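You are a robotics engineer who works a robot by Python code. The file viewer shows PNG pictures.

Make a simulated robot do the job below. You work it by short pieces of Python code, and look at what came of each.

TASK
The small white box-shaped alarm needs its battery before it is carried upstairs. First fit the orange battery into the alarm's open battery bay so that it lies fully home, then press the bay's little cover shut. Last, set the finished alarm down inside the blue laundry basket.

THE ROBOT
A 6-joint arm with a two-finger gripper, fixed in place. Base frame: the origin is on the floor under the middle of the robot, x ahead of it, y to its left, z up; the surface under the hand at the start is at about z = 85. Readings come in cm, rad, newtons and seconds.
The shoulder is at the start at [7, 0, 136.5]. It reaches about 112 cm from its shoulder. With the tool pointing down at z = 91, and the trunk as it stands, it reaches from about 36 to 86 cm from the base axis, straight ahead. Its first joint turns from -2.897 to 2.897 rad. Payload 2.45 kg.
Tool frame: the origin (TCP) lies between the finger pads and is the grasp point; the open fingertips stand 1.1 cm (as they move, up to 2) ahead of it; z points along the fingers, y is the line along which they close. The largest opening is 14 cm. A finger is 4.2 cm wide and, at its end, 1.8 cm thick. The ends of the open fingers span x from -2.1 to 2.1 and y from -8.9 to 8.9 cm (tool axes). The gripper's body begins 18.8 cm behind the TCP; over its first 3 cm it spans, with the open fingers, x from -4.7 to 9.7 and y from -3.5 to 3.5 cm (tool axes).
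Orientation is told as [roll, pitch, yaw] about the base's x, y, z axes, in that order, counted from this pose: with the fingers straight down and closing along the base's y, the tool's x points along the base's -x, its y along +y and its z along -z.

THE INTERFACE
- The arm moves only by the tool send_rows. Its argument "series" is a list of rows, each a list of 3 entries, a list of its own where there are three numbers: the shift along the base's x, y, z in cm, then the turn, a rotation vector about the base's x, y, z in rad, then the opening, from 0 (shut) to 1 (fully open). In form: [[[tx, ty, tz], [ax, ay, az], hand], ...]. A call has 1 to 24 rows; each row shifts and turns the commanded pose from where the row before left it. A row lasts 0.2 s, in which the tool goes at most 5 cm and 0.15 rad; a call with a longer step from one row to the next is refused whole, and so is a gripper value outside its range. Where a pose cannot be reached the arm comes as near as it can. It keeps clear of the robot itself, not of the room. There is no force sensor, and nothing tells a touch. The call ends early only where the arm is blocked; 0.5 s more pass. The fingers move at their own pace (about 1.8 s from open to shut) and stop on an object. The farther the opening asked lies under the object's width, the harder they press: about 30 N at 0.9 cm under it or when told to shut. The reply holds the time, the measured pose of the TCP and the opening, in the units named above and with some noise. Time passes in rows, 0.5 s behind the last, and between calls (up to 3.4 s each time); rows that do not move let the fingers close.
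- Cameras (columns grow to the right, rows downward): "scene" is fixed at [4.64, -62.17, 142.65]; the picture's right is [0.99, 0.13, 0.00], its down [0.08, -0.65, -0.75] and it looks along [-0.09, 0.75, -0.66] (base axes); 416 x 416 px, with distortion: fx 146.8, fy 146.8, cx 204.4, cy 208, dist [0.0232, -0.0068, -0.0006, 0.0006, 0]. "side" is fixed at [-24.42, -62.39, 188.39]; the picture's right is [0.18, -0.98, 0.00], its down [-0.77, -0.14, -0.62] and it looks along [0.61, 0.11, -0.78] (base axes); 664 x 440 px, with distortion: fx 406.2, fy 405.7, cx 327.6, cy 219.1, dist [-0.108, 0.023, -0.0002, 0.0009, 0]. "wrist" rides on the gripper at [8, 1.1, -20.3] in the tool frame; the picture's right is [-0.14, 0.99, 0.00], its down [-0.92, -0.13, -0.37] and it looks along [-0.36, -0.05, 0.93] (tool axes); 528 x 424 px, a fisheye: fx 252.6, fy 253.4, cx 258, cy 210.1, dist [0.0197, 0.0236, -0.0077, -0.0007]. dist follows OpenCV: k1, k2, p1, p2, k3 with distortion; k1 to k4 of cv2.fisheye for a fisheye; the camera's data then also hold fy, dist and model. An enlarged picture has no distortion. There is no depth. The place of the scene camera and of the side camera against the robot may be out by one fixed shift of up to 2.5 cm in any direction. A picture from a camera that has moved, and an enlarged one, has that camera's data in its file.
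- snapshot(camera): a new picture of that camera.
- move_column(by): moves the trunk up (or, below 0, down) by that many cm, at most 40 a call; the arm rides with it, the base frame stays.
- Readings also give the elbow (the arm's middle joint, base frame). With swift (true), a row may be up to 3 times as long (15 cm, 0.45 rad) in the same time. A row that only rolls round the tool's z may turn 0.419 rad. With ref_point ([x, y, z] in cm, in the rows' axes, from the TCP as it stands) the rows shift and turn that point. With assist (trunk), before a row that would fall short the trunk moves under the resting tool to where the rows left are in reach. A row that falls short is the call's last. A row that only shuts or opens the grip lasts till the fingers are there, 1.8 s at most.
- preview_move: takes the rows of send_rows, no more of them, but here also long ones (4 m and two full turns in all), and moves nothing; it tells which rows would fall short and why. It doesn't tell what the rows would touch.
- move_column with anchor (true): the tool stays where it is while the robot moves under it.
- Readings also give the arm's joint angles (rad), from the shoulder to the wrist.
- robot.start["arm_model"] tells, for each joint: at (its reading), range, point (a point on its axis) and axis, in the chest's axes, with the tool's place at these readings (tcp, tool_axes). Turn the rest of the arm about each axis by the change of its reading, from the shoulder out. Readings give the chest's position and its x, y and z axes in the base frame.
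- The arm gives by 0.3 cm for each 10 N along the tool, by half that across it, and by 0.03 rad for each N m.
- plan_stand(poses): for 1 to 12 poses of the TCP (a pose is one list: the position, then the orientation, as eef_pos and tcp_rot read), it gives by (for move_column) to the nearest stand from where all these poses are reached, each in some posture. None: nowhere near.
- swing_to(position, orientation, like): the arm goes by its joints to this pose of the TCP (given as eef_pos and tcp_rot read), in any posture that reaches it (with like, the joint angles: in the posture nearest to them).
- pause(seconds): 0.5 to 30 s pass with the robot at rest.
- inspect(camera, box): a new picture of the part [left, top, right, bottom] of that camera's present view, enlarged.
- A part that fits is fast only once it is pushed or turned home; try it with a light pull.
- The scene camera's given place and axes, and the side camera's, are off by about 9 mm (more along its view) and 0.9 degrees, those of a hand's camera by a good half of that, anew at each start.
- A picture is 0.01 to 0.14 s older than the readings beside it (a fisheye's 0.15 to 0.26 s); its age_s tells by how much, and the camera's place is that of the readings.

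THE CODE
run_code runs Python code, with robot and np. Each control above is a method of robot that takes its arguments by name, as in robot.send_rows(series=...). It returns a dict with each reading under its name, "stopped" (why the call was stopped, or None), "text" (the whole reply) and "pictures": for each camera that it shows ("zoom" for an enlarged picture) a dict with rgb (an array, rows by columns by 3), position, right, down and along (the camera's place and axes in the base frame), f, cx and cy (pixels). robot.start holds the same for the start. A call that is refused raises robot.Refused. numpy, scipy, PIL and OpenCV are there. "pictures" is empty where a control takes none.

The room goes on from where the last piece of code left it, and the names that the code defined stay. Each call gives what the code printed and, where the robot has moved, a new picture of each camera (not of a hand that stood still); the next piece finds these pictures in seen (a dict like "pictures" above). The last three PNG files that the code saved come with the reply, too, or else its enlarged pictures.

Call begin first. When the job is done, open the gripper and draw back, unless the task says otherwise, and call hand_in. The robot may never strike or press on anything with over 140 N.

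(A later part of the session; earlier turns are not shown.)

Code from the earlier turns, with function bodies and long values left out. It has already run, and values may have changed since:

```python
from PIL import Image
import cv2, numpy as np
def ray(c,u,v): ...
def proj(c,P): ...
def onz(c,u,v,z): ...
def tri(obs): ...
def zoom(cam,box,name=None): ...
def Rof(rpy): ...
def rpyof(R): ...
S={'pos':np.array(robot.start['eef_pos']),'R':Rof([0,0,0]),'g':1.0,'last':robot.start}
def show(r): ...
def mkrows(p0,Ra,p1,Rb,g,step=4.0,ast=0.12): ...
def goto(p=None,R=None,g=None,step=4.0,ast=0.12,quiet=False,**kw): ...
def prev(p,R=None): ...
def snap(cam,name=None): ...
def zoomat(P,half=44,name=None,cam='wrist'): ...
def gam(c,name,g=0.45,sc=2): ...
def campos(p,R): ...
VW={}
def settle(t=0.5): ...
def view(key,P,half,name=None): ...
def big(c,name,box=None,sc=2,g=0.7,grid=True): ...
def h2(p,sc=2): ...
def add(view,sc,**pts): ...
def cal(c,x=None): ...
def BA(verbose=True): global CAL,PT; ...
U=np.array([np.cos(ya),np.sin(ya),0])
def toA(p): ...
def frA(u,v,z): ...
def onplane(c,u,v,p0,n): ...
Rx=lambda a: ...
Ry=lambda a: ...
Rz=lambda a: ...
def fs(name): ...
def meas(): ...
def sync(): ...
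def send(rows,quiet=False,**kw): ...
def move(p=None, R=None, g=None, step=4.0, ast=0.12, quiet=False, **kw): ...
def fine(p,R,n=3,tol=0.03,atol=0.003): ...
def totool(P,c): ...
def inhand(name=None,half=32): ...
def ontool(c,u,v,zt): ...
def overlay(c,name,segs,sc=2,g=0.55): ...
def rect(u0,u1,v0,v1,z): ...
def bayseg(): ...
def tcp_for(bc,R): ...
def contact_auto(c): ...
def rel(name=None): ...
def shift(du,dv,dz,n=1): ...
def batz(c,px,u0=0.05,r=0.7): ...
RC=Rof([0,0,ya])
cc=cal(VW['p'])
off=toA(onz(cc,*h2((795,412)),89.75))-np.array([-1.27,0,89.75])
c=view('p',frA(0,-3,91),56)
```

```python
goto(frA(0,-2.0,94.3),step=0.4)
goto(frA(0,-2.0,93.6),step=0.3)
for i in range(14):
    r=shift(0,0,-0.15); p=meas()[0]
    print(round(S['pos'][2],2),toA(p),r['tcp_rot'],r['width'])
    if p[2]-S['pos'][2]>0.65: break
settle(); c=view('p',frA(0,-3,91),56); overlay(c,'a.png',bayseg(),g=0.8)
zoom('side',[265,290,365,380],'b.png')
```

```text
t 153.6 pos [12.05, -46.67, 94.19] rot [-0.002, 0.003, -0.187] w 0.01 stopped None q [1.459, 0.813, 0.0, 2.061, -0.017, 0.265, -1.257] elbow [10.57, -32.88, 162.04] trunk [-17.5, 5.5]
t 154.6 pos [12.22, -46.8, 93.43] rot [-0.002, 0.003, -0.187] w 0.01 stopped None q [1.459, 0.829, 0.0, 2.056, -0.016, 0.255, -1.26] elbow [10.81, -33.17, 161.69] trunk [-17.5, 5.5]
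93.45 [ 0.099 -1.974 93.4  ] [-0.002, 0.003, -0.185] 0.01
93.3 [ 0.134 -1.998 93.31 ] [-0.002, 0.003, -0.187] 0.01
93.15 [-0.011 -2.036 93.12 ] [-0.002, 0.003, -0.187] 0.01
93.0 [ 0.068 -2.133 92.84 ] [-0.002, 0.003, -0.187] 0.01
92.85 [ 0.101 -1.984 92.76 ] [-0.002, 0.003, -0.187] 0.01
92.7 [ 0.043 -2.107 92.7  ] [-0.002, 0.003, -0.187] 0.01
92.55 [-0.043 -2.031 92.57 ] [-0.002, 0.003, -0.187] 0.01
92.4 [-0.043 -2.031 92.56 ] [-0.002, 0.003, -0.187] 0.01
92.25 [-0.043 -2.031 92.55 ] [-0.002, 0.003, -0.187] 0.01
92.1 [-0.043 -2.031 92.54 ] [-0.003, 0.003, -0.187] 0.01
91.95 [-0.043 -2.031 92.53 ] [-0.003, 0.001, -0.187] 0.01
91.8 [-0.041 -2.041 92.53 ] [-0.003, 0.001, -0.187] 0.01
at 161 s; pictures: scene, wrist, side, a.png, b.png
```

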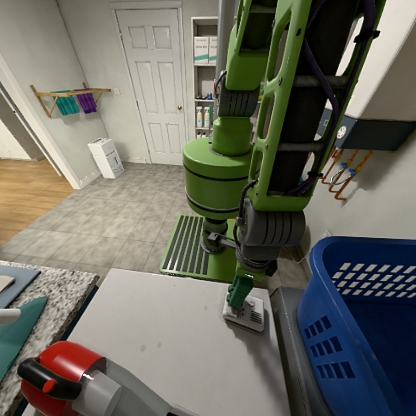

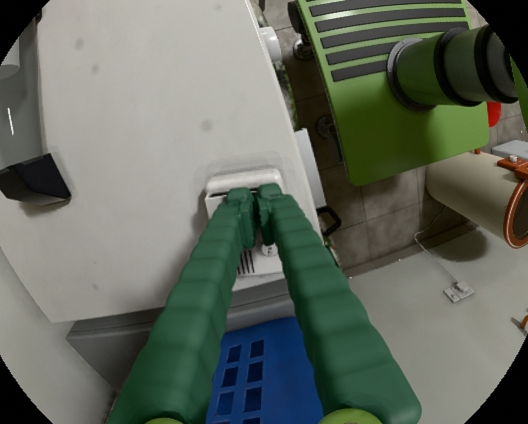

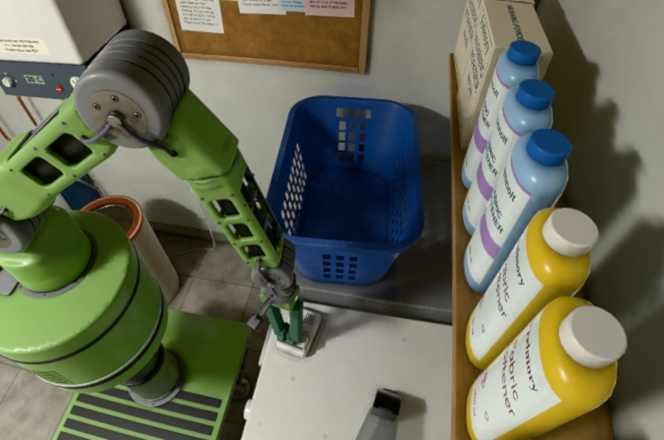

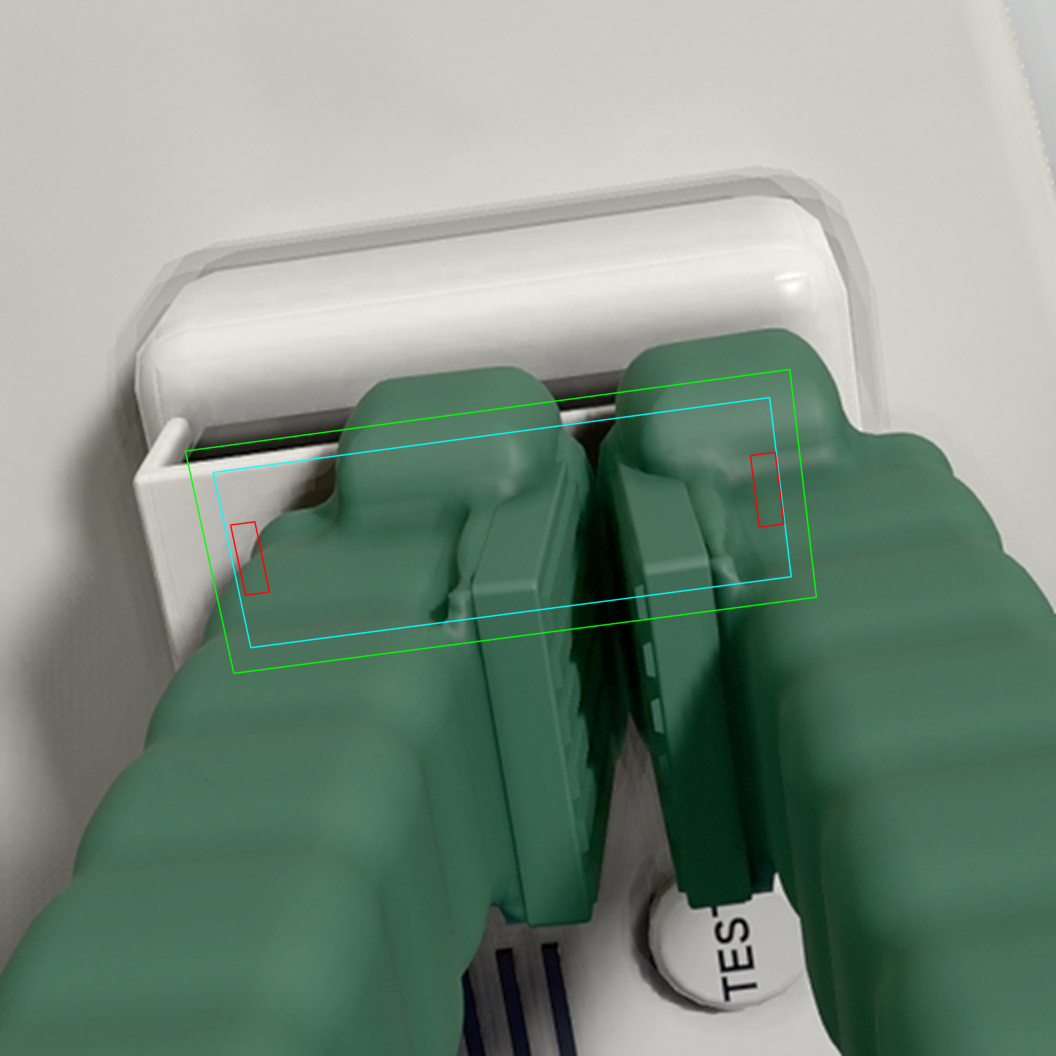

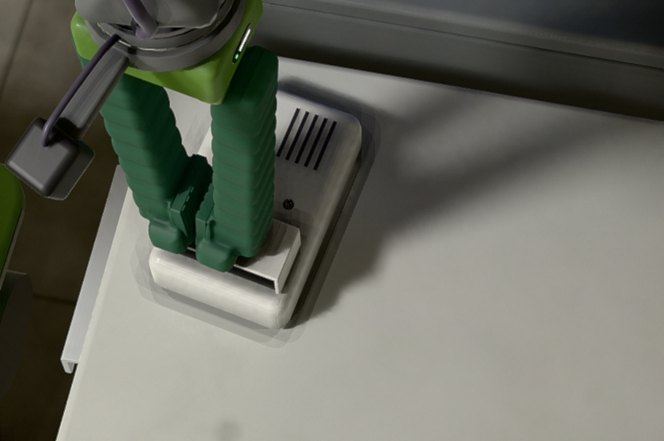

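```python
shift(0,0.0,1.5,3)
move(frA(0,-2,97),RC,step=1.5)
move([3,-47,103],Rof([0,0,-0.15]),g=1.0)
move([3,-48,94],Rof([0,-0.8,-0.15]))
settle(); settle()
c=view('s2',[12,-48.5,89.5],42); overlay(c,'a.png',bayseg(),g=0.6)
zoom('scene',[205,270,285,350],'c.png')
```

```text
t 163.3 pos [12.03, -46.56, 97.13] rot [-0.003, 0.003, -0.187] w 0.01 stopped None q [1.463, 0.745, 0.0, 2.082, -0.012, 0.312, -1.267] elbow [10.41, -31.17, 164.31] trunk [-17.5, 5.5]
t 164.7 pos [2.65, -47.07, 102.96] rot [0.007, -0.002, -0.149] w 8.8 stopped None q [1.662, 0.623, 0.0, 2.08, 0.007, 0.445, -1.52] elbow [4.43, -27.35, 167.93] trunk [-17.5, 5.5]
t 166.8 pos [3.21, -47.96, 93.97] rot [-0.004, -0.806, -0.15] w 13.97 stopped None q [2.112, 1.084, 0.0, 1.815, 0.998, 0.918, -2.862] elbow [-12.93, -33.07, 152.51] trunk [-17.5, 5.5]
at 168 s; pictures: scene, wrist, side, a.png, c.png
```

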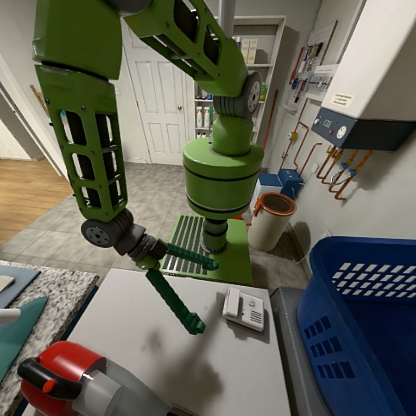

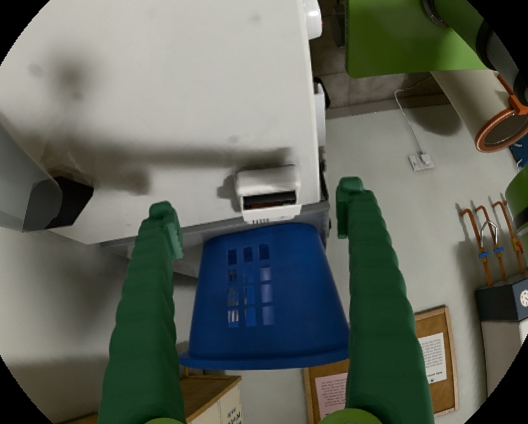

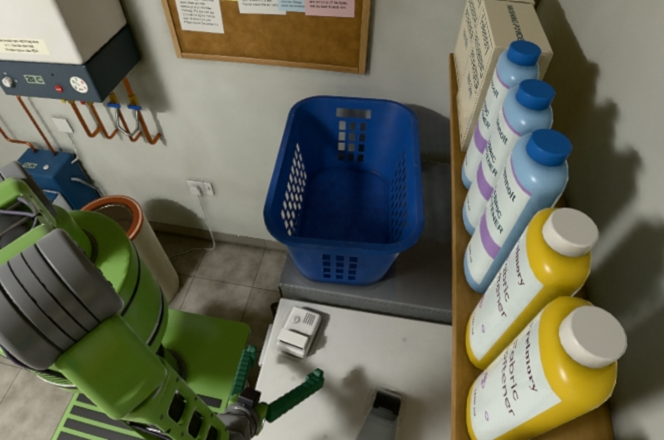

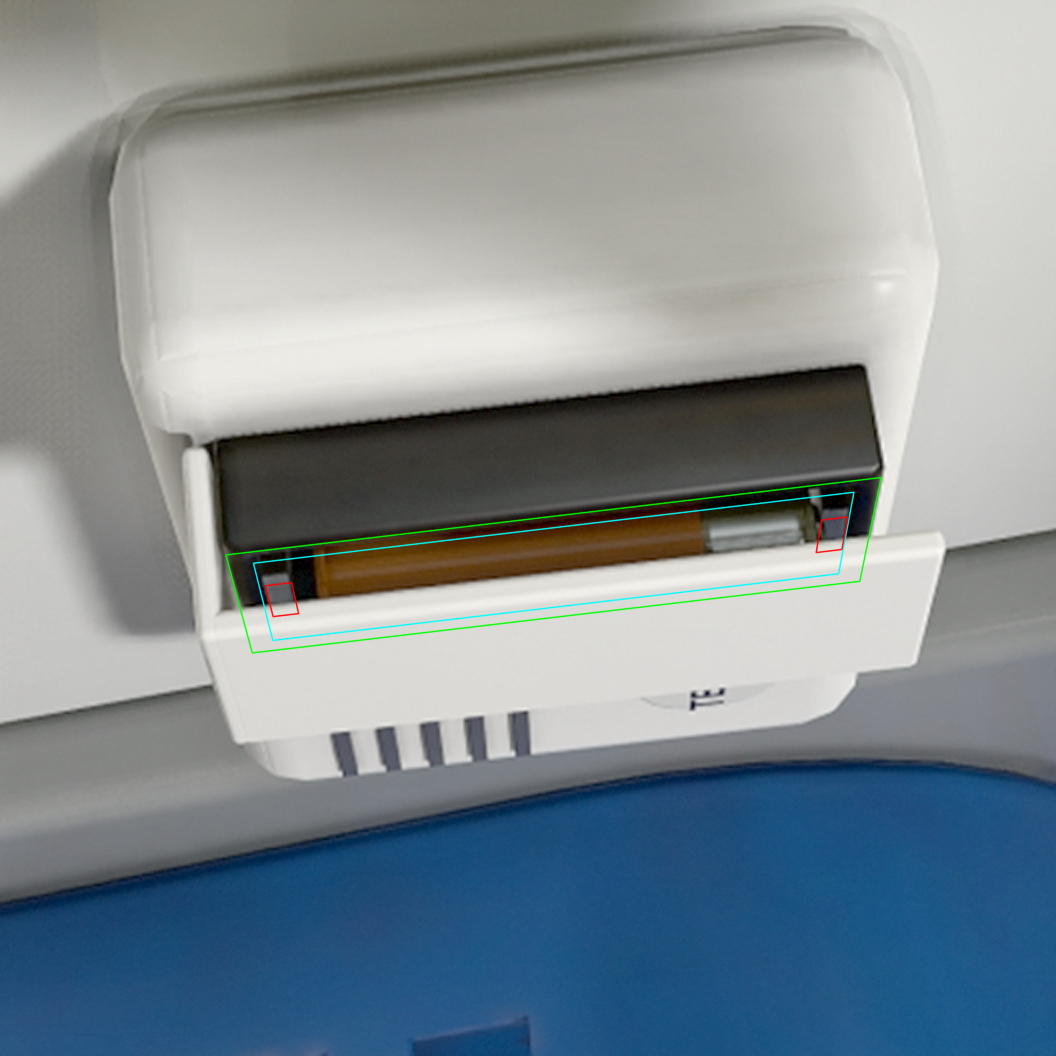

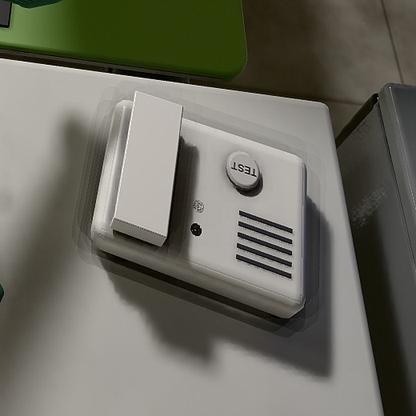

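```python
cc=cal(VW['s2'])
a,b=[toA(onplane(cc,*h2(p),frA(-1.46,0,0),U)) for p in [(204,637),(943,544)]]
r0,r1=[toA(onplane(cc,*h2(p),frA(-1.27,0,0),U)) for p in [(226,546),(882,468)]]
print(a,b,np.degrees(np.arctan2(b[2]-a[2],b[1]-a[1])),'rim',r0,r1,np.degrees(np.arctan2(r1[2]-r0[2],r1[1]-r0[1])))
move([3,-47,103],Rof([0,0,-0.15]))
move([8,-48,126],Rof([0,0,0]))
move([26,-52,128]); settle(); K0=snap('wrist'); Image.fromarray(K0['rgb']).resize((1056,848),Image.BICUBIC).save('a.png')
prev([46,-52,128])
move([46,-52,128]); settle(); K1=snap('wrist'); Image.fromarray(K1['rgb']).resize((1056,848),Image.BICUBIC).save('b.png')
```

```text
[-1.46  -6.567 90.665] [-1.46   0.445 90.606] -0.4831201818319424 rim [-1.27  -6.296 89.672] [-1.27   0.039 89.668] -0.03911802231109105
t 169.7 pos [3.19, -47.0, 102.96] rot [0.003, 0.001, -0.146] w 13.97 stopped None q [1.653, 0.62, 0.0, 2.086, -0.005, 0.44, -1.501] elbow [4.88, -27.5, 168.16] trunk [-17.5, 5.5]
t 171.4 pos [7.85, -48.1, 126.12] rot [0.0, 0.005, -0.004] w 13.97 stopped None q [1.55, 0.241, 0.0, 1.909, -0.005, 0.99, -1.543] elbow [7.19, -13.77, 175.58] trunk [-17.5, 5.5]
t 172.9 pos [26.03, -51.87, 128.07] rot [0.002, 0.01, -0.003] w 13.97 stopped None q [1.215, 0.386, 0.0, 1.649, -0.01, 1.112, -1.206] elbow [13.81, -18.09, 173.45] trunk [-17.5, 5.5]
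every row is in reach
t 175.1 pos [46.23, -51.85, 127.96] rot [0.0, 0.009, -0.003] w 13.97 stopped None q [0.92, 0.621, 0.0, 1.265, -0.009, 1.26, -0.915] elbow [23.64, -21.76, 168.07] trunk [-17.5, 5.5]
at 176 s; pictures: scene, wrist, side, a.png, b.png
```

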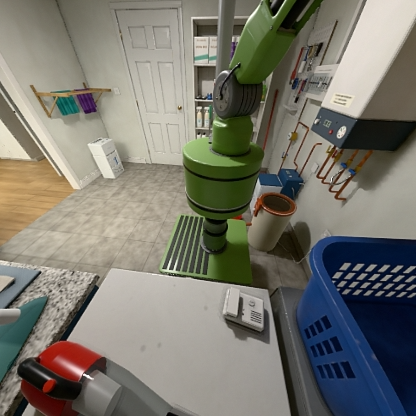

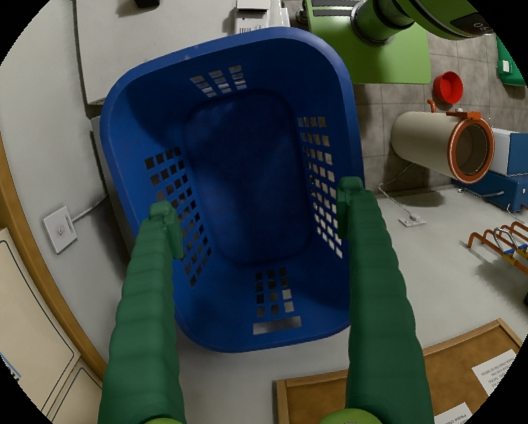

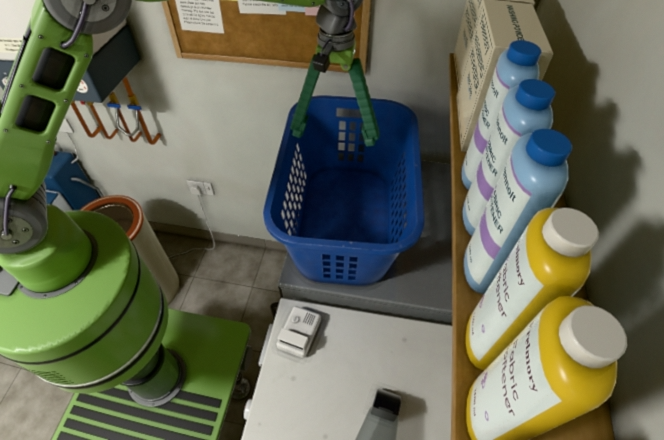

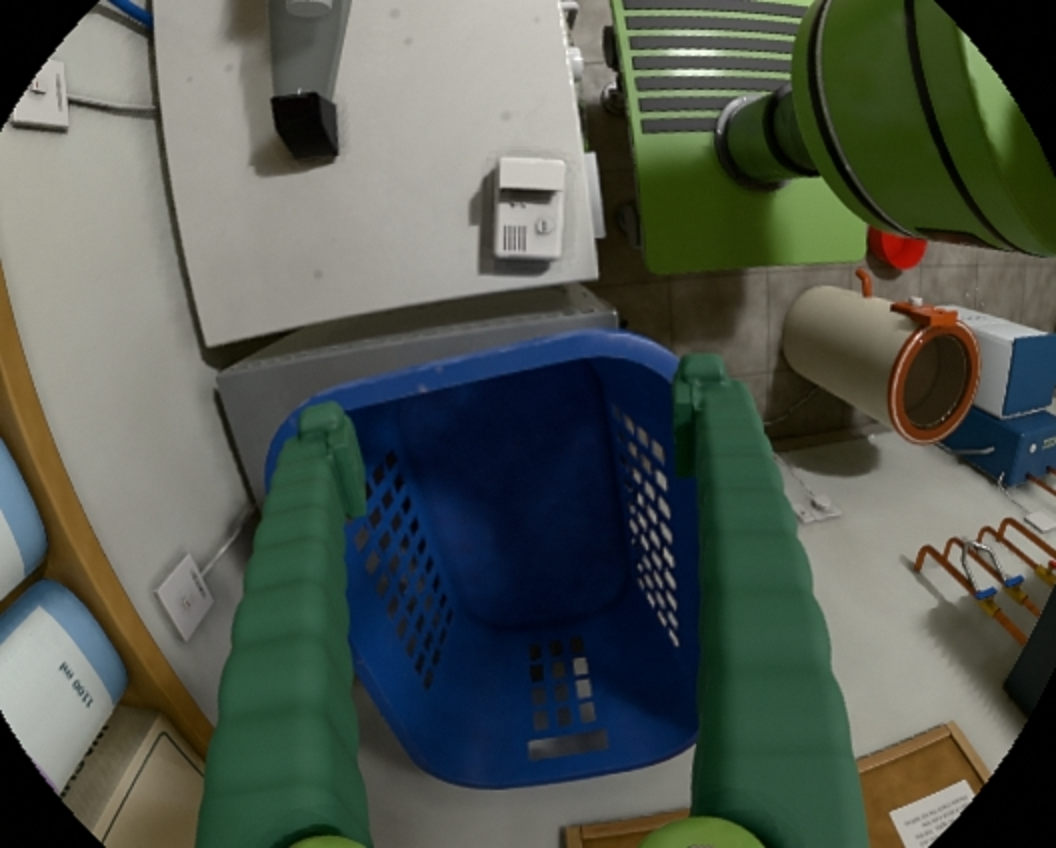

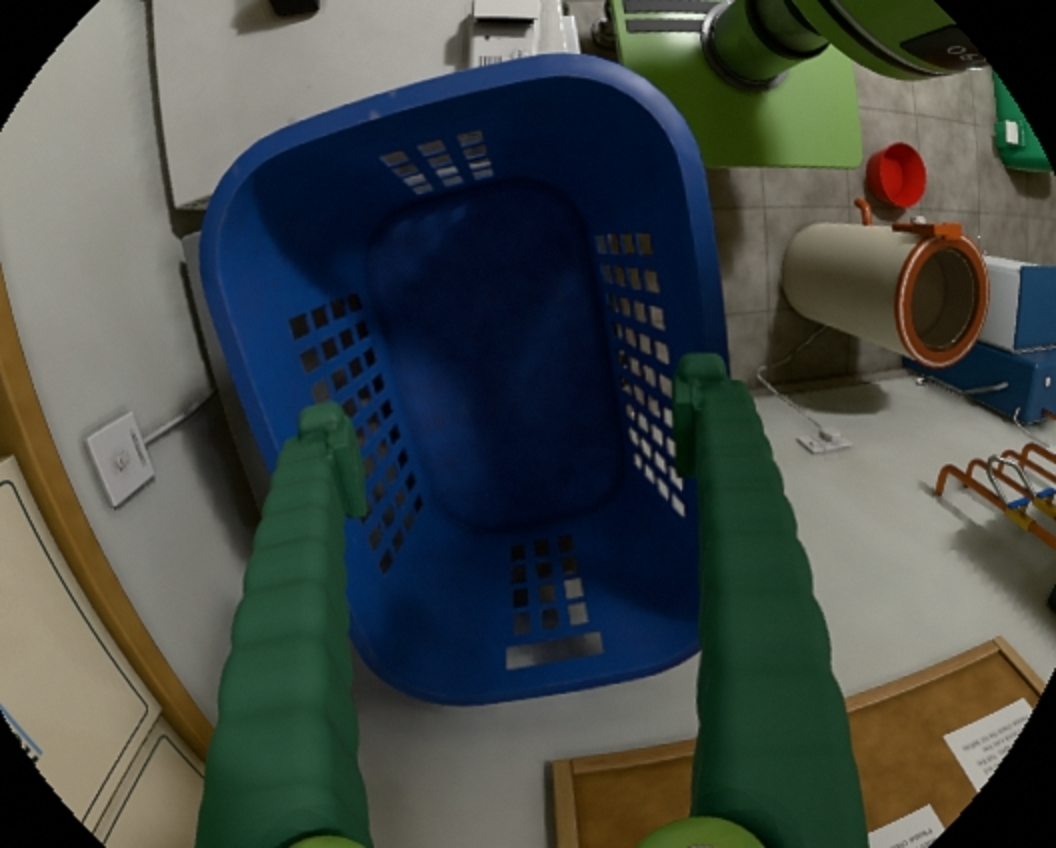

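```python
k0,k1=cal(K0),cal(K1)
def t2(a,b): return tri([(k0,*h2(a)),(k1,*h2(b))])
print('scuff on rim',t2((424,389),(375,116)))
print('handle corners',t2((529,760),(507,669)),t2((608,746),(603,652)))
print('low hole far',t2((578,644),(567,542)),t2((535,651),(518,552)))
print('side hole',t2((677,645),(683,515)),t2((428,688),(384,573)))
print('floor far edge',t2((545,627),(530,530)))
zr=112
print('rim inner',[onz(k1,*h2(p),zr)[:2] for p in [(400,113),(520,82),(620,90),(680,170),(700,320),(250,165),(218,270),(262,420),(560,688)]])
print('floor',[onz(k1,*h2(p),85.5)[:2] for p in [(450,192),(530,180),(590,250),(620,400),(620,490),(530,530),(440,505),(385,370),(368,260)]])
c=zoom('wrist',[150,60,350,300]); big(c,'a.png',g=0.45)
for p in ([46,-54,88],[46,-54,128]):
    print(robot.plan_stand(poses=[list(p)+[0,0,0]])['text'])
```

```text
scuff on rim (array([ 28.087, -59.006, 111.693]), [0.01, 0.01])
handle corners (array([ 82.641, -57.947, 108.646]), [0.07, 0.07]) (array([ 82.37 , -46.931, 108.045]), [0.02, 0.02])
low hole far (array([ 78.503, -49.105,  90.797]), [0.02, 0.02]) (array([ 79.628, -56.054,  90.096]), [0.06, 0.06])
side hole (array([ 68.509, -36.714, 103.276]), [0.02, 0.02]) (array([ 71.218, -70.161, 103.277]), [0.06, 0.06])
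floor far edge (array([ 79.936, -54.189,  84.447]), [0.03, 0.03])
rim inner [array([ 28.363, -57.166]), array([ 27.603, -48.723]), array([ 28.863, -41.946]), array([ 34.896, -38.371]), array([ 45.947, -37.773]), array([ 29.188, -68.981]), array([ 36.259, -73.483]), array([ 48.816, -73.08 ]), array([ 82.928, -52.149])]
floor [array([ 31.975, -57.38 ]), array([ 32.005, -47.734]), array([ 41.357, -41.657]), array([ 61.112, -39.698]), array([ 74.614, -40.529]), array([ 79.242, -54.107]), array([ 73.216, -66.326]), array([ 52.579, -69.564]), array([ 38.301, -68.847])]
by: -10.0
by: 0.0
at 176 s; pictures: scene, wrist, side, a.png
```

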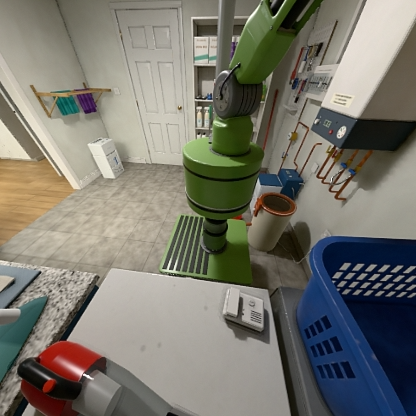

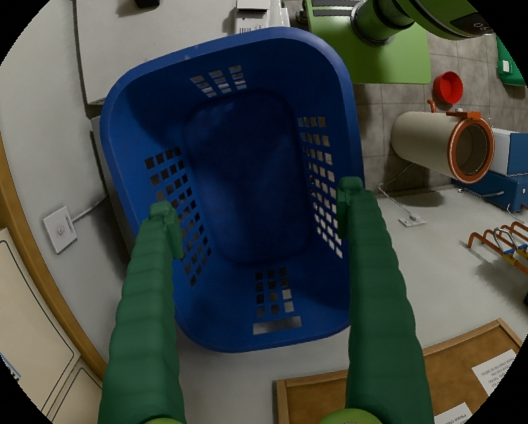

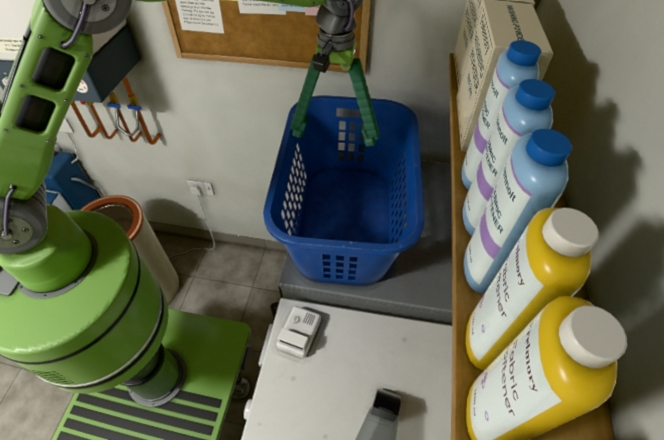

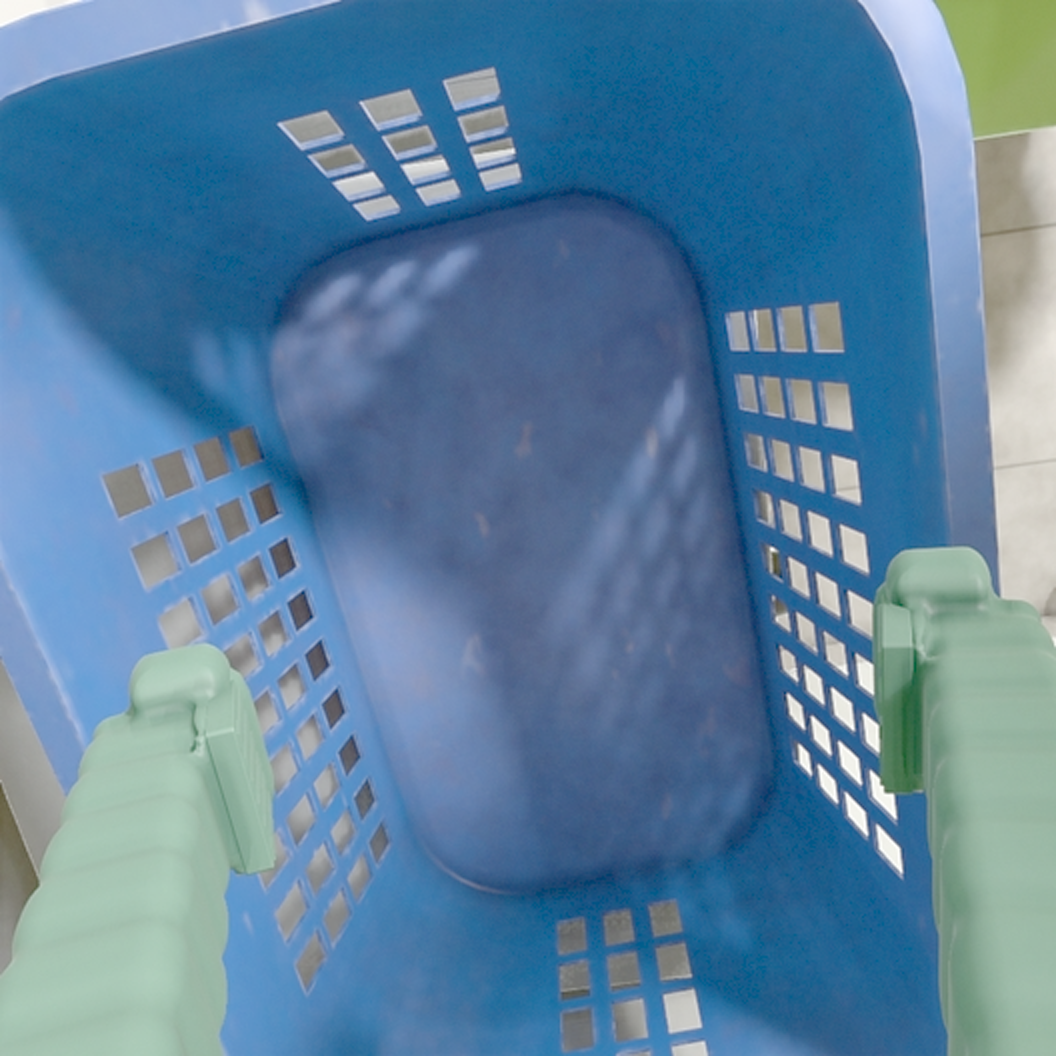

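```python
KA=c
prev([46,-54,88]); prev([46,-54,87],RC); prev([44,-54,87],RC)
move([58,-54,126]); settle(); KB=zoomat([52,-54,85],70); big(KB,'a.png',g=0.45)
print(proj(cal(KB),[onz(cal(KA),*h2(p),85) for p in [(526,438),(483,524),(472,650)]])*2+.5)
```

```text
every row is in reach
every row is in reach
every row is in reach
t 176.9 pos [57.77, -54.01, 125.93] rot [0.001, 0.008, -0.003] w 13.97 stopped None q [0.813, 0.934, 0.0, 0.745, -0.005, 1.47, -0.81] elbow [31.43, -26.08, 157.87] trunk [-17.5, 5.5]
[[484.858 398.432]
 [404.779 570.752]
 [384.883 821.115]]
at 177 s; pictures: scene, wrist, side, a.png
```

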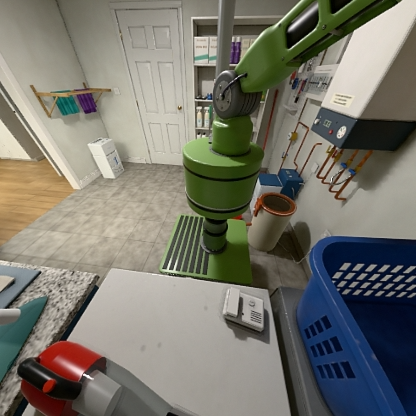

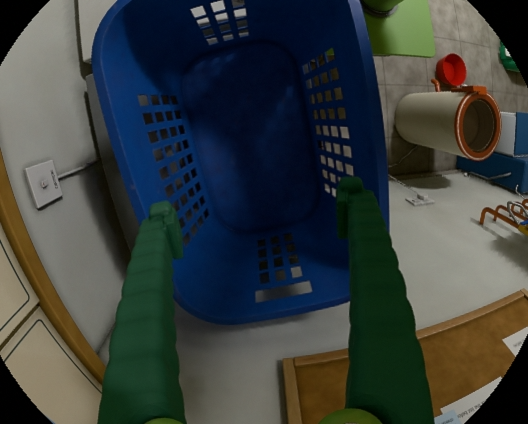

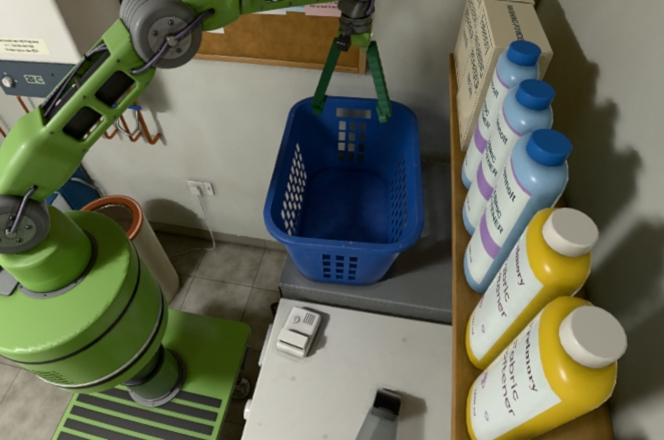

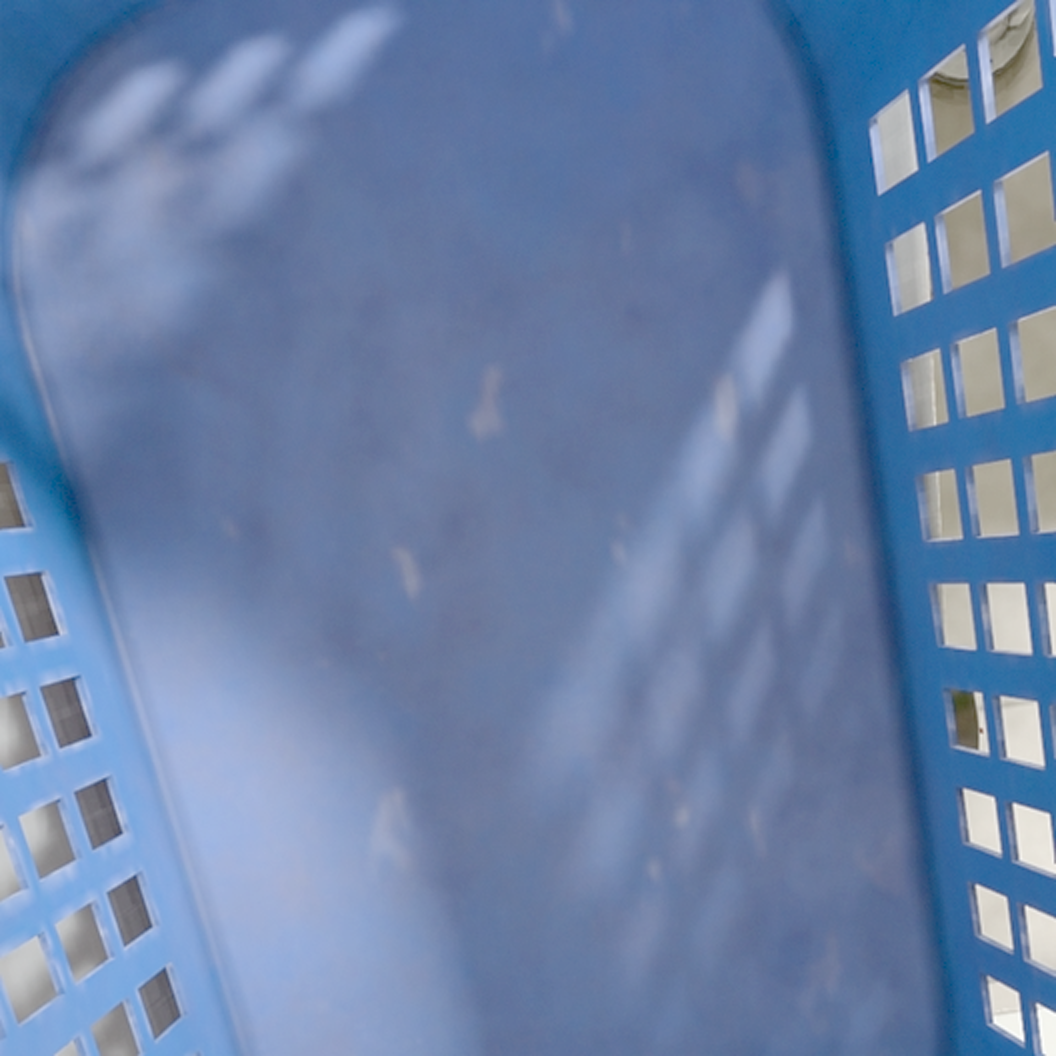

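```python
for a,b in [((526,438),(487,405)),((483,524),(408,572)),((472,650),(393,825))]:
    print(tri([(cal(KA),*h2(a)),(cal(KB),*h2(b))]))
move([14,-49,126],RC,g=11.5/14)
G=frA(3.4,-3.15,87.25); print(G)
move([G[0],G[1],94],RC); 
move([G[0],G[1],90.5],RC,step=1); settle()
print(toA(meas()[0]))
c=view('p',frA(3,-3,88),75); overlay(c,'a.png',[(rect(-2.5,9.5,-7.13,0.82,87.8),(0,255,0))],g=0.8)
zoom('side',[250,280,360,380],'b.png')
```

```text
(array([ 45.508, -54.015,  83.918]), [0.04, 0.04])
(array([ 50.505, -57.649,  84.79 ]), [0.06, 0.06])
(array([ 59.308, -59.924,  84.238]), [0.15, 0.15])
t 180.2 pos [14.1, -49.19, 125.82] rot [0.002, -0.003, -0.186] w 11.46 stopped None q [1.429, 0.279, 0.0, 1.868, 0.005, 0.995, -1.248] elbow [9.13, -15.4, 175.33] trunk [-17.5, 5.5]
[ 15.116 -48.476  87.25 ]
t 182.3 pos [15.26, -48.22, 94.06] rot [0.004, 0.004, -0.183] w 11.46 stopped None q [1.4, 0.836, 0.0, 1.995, -0.007, 0.316, -1.21] elbow [12.87, -33.09, 161.3] trunk [-17.5, 5.5]
t 183.5 pos [15.02, -48.63, 90.51] rot [-0.004, 0.0, -0.184] w 11.46 stopped None q [1.408, 0.92, 0.0, 1.965, -0.007, 0.251, -1.218] elbow [12.71, -34.95, 158.38] trunk [-17.5, 5.5]
[ 3.371 -3.353 90.5  ]
at 184 s; pictures: scene, wrist, side, a.png, b.png
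```

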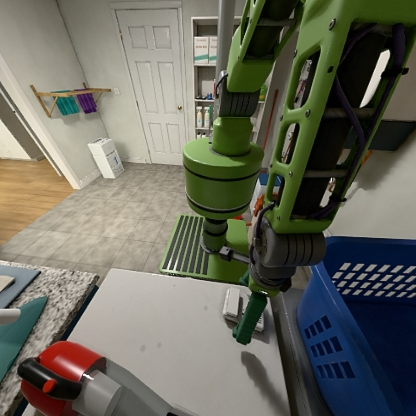

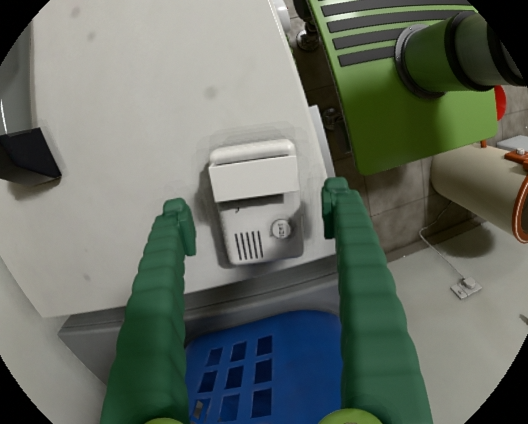

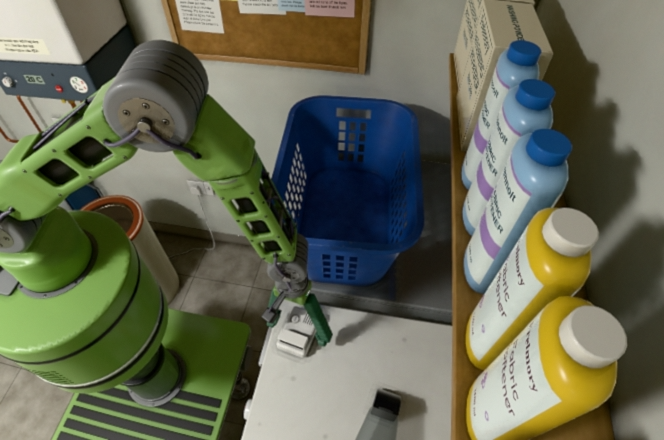

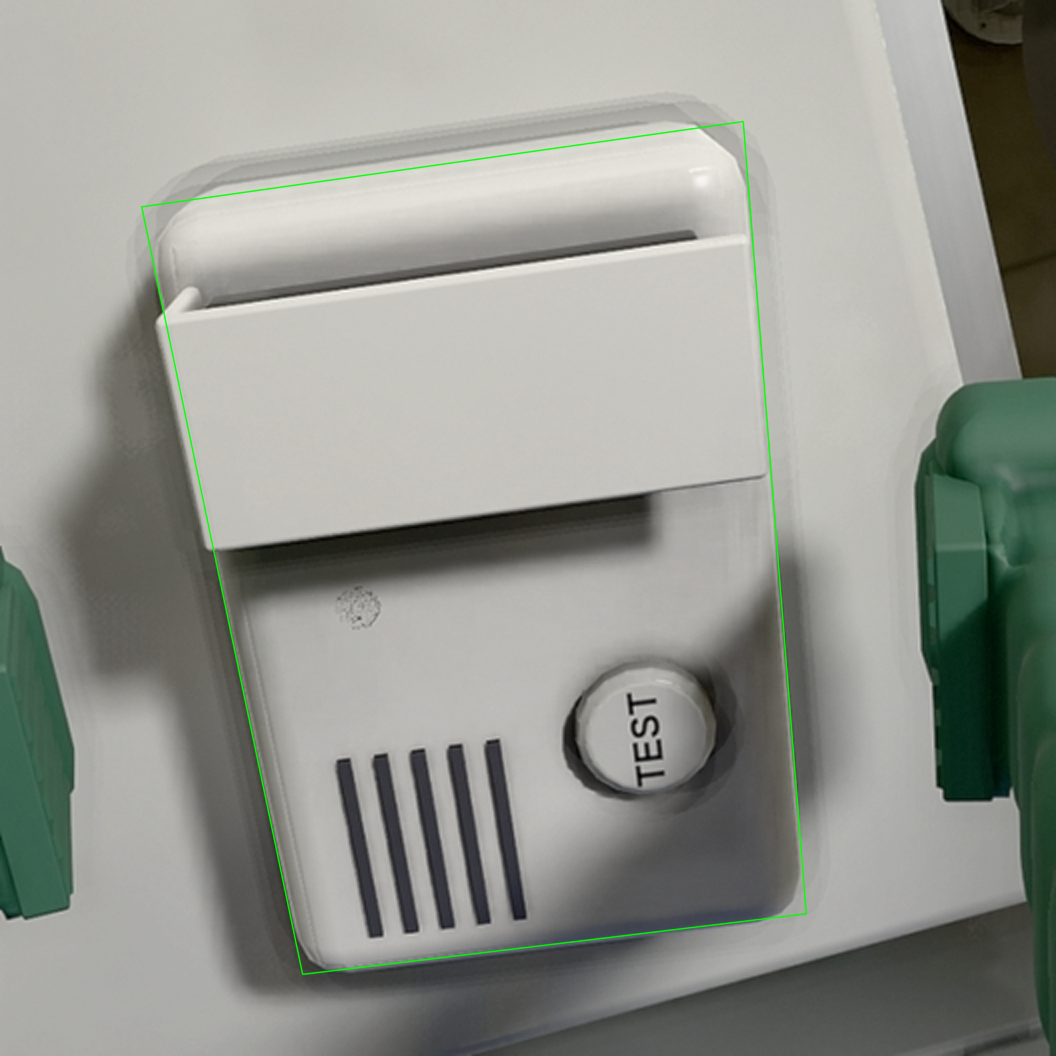

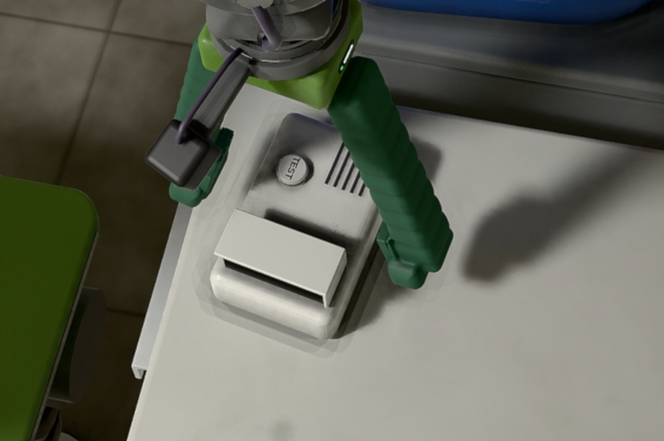

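```python
move(G,RC,step=0.8); settle(); print(toA(meas()[0]))
send([[[0,0,0],[0,0,0],9.0/14]]*2)
send([[[0,0,0],[0,0,0],8.3/14]]*2)
send([[[0,0,0],[0,0,0],7.2/14]]*2); show(settle())
g0=view('g',frA(3,-3,88),75); gz=S['last']['eef_pos'][2]
shift(0,0,1.0,4); show(settle(0.5)); show(settle(3))
g1=view('g',frA(3,-3,89),75)
Image.fromarray(np.hstack([g0['rgb'],g1['rgb']])).save('a.png'); print(g0['cx'],g0['cy'],g1['cx'],g1['cy'])
zoom('side',[250,280,360,380],'b.png')
```

```text
t 185.3 pos [14.99, -48.41, 87.35] rot [-0.004, 0.0, -0.184] w 11.46 stopped None q [1.405, 0.99, 0.0, 1.937, -0.009, 0.209, -1.213] elbow [12.98, -36.32, 155.83] trunk [-17.5, 5.5]
[ 3.248 -3.132 87.33 ]
t 187.0 pos [14.97, -48.43, 87.32] rot [-0.005, 0.0, -0.191] w 8.95 stopped None q [1.407, 0.991, 0.0, 1.937, -0.009, 0.209, -1.204] elbow [13.03, -36.5, 155.66] trunk [-17.5, 5.5]
t 188.0 pos [14.97, -48.43, 87.33] rot [-0.005, 0.0, -0.191] w 8.33 stopped None q [1.405, 0.991, 0.0, 1.937, -0.01, 0.208, -1.204] elbow [13.03, -36.5, 155.66] trunk [-17.5, 5.5]
t 189.2 pos [14.97, -48.42, 87.32] rot [-0.005, 0.0, -0.191] w 8.33 stopped None q [1.407, 0.991, 0.0, 1.937, -0.009, 0.208, -1.204] elbow [13.03, -36.5, 155.66] trunk [-17.5, 5.5]
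t 189.7 pos [14.97, -48.43, 87.33] rot [-0.005, 0.0, -0.191] w 8.33 stopped None q [1.407, 0.991, 0.0, 1.937, -0.01, 0.209, -1.203] elbow [13.03, -36.5, 155.66] trunk [-17.5, 5.5]
t 191.5 pos [15.06, -48.58, 88.21] rot [-0.005, 0.0, -0.191] w 8.33 stopped None q [1.407, 0.97, 0.0, 1.946, -0.009, 0.22, -1.206] elbow [13.16, -36.1, 156.65] trunk [-17.5, 5.5]
t 194.5 pos [15.06, -48.57, 88.21] rot [-0.005, 0.0, -0.191] w 8.33 stopped None q [1.407, 0.97, 0.0, 1.946, -0.009, 0.22, -1.206] elbow [13.16, -36.1, 156.65] trunk [-17.5, 5.5]
256.3 256.7 252.7 268.0
at 194 s; pictures: scene, wrist, side, a.png, b.png
```

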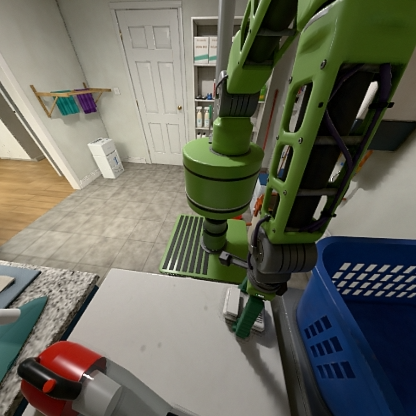

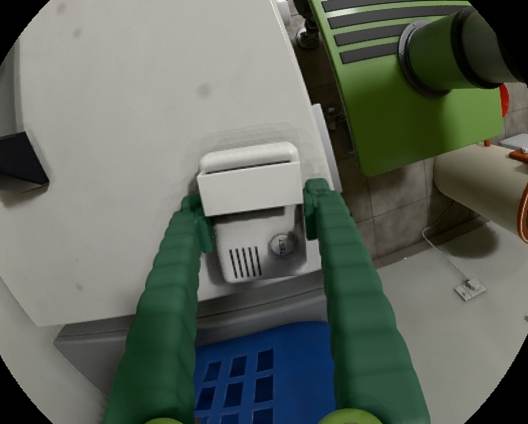

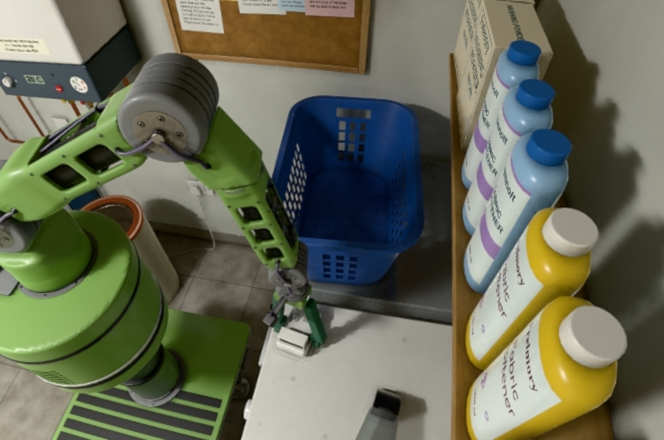

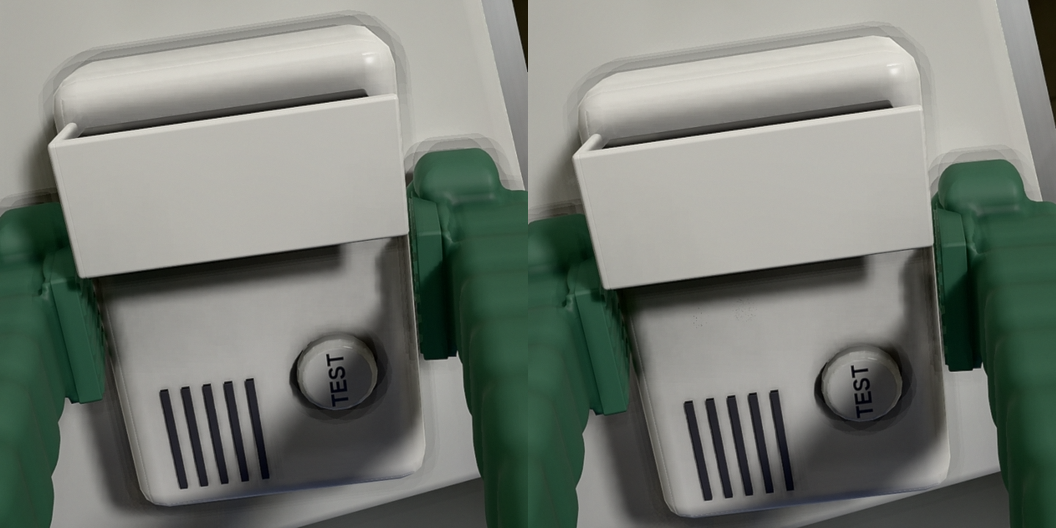

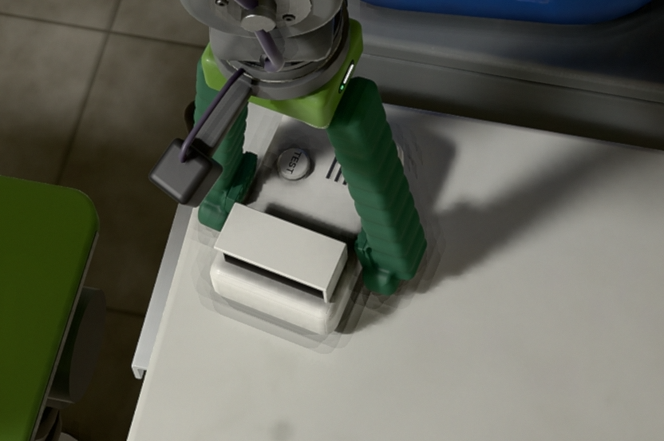

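```python
move([13.5,-49,95],RC,step=1.2)
move([13.5,-50,121],RC,step=2.0)
move([46,-54,121],Rof([0,0,0.0]),step=2.0); settle()
zoom('side',[260,60,440,300],'a.png')
```

```text
t 196.1 pos [13.47, -48.89, 94.97] rot [0.003, 0.001, -0.182] w 8.33 stopped None q [1.438, 0.819, 0.0, 1.993, -0.005, 0.333, -1.25] elbow [11.48, -32.67, 162.27] trunk [-17.5, 5.5]
t 199.3 pos [13.58, -50.14, 121.1] rot [0.003, 0.001, -0.182] w 8.33 stopped None q [1.44, 0.353, 0.0, 1.901, -0.002, 0.892, -1.255] elbow [9.45, -18.0, 174.18] trunk [-17.5, 5.5]
t 203.1 pos [46.08, -53.79, 120.91] rot [-0.002, -0.009, -0.011] w 8.33 stopped None q [0.946, 0.702, 0.0, 1.311, 0.005, 1.122, -0.939] elbow [24.45, -24.22, 165.74] trunk [-17.5, 5.5]
at 204 s; pictures: scene, wrist, side, a.png
```

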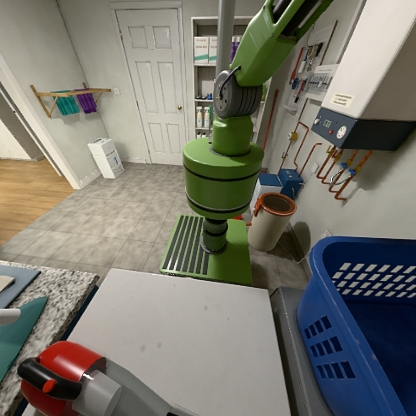

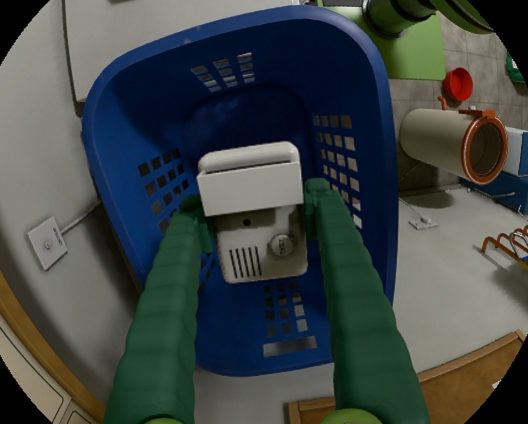

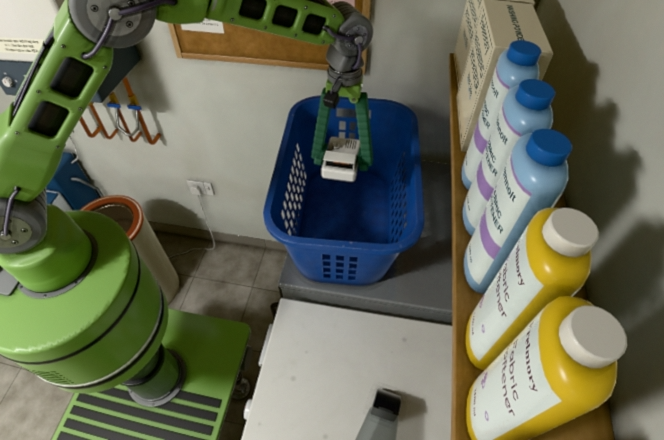

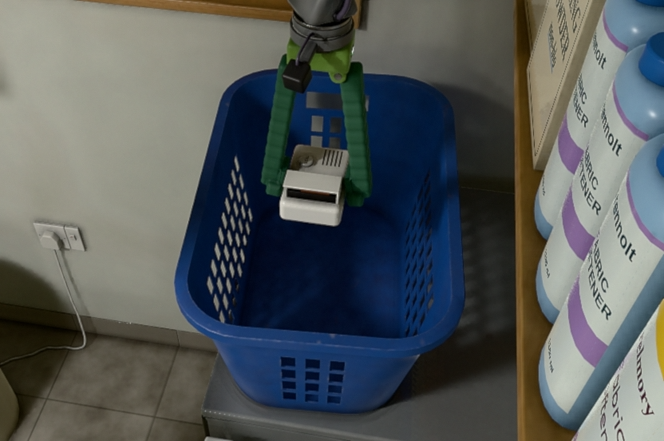

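```python
RZ=Rof([0,0,0.0])
move([46.5,-54,100],RZ,step=2.0)
move([46.5,-54,90],RZ,step=1.0); settle()
zoom('side',[230,60,450,300],'a.png')
zoom('scene',[290,200,416,416],'b.png')
```

```text
t 206.2 pos [46.4, -54.25, 99.95] rot [-0.001, 0.0, 0.0] w 8.33 stopped None q [0.941, 0.984, 0.0, 1.368, -0.002, 0.787, -0.941] elbow [28.6, -29.92, 156.1] trunk [-17.5, 5.5]
t 208.6 pos [46.49, -53.82, 89.82] rot [-0.001, 0.0, 0.0] w 8.33 stopped None q [0.939, 1.159, 0.0, 1.311, -0.002, 0.67, -0.937] elbow [30.47, -31.96, 149.54] trunk [-17.5, 5.5]
at 209 s; pictures: scene, wrist, side, a.png, b.png
```

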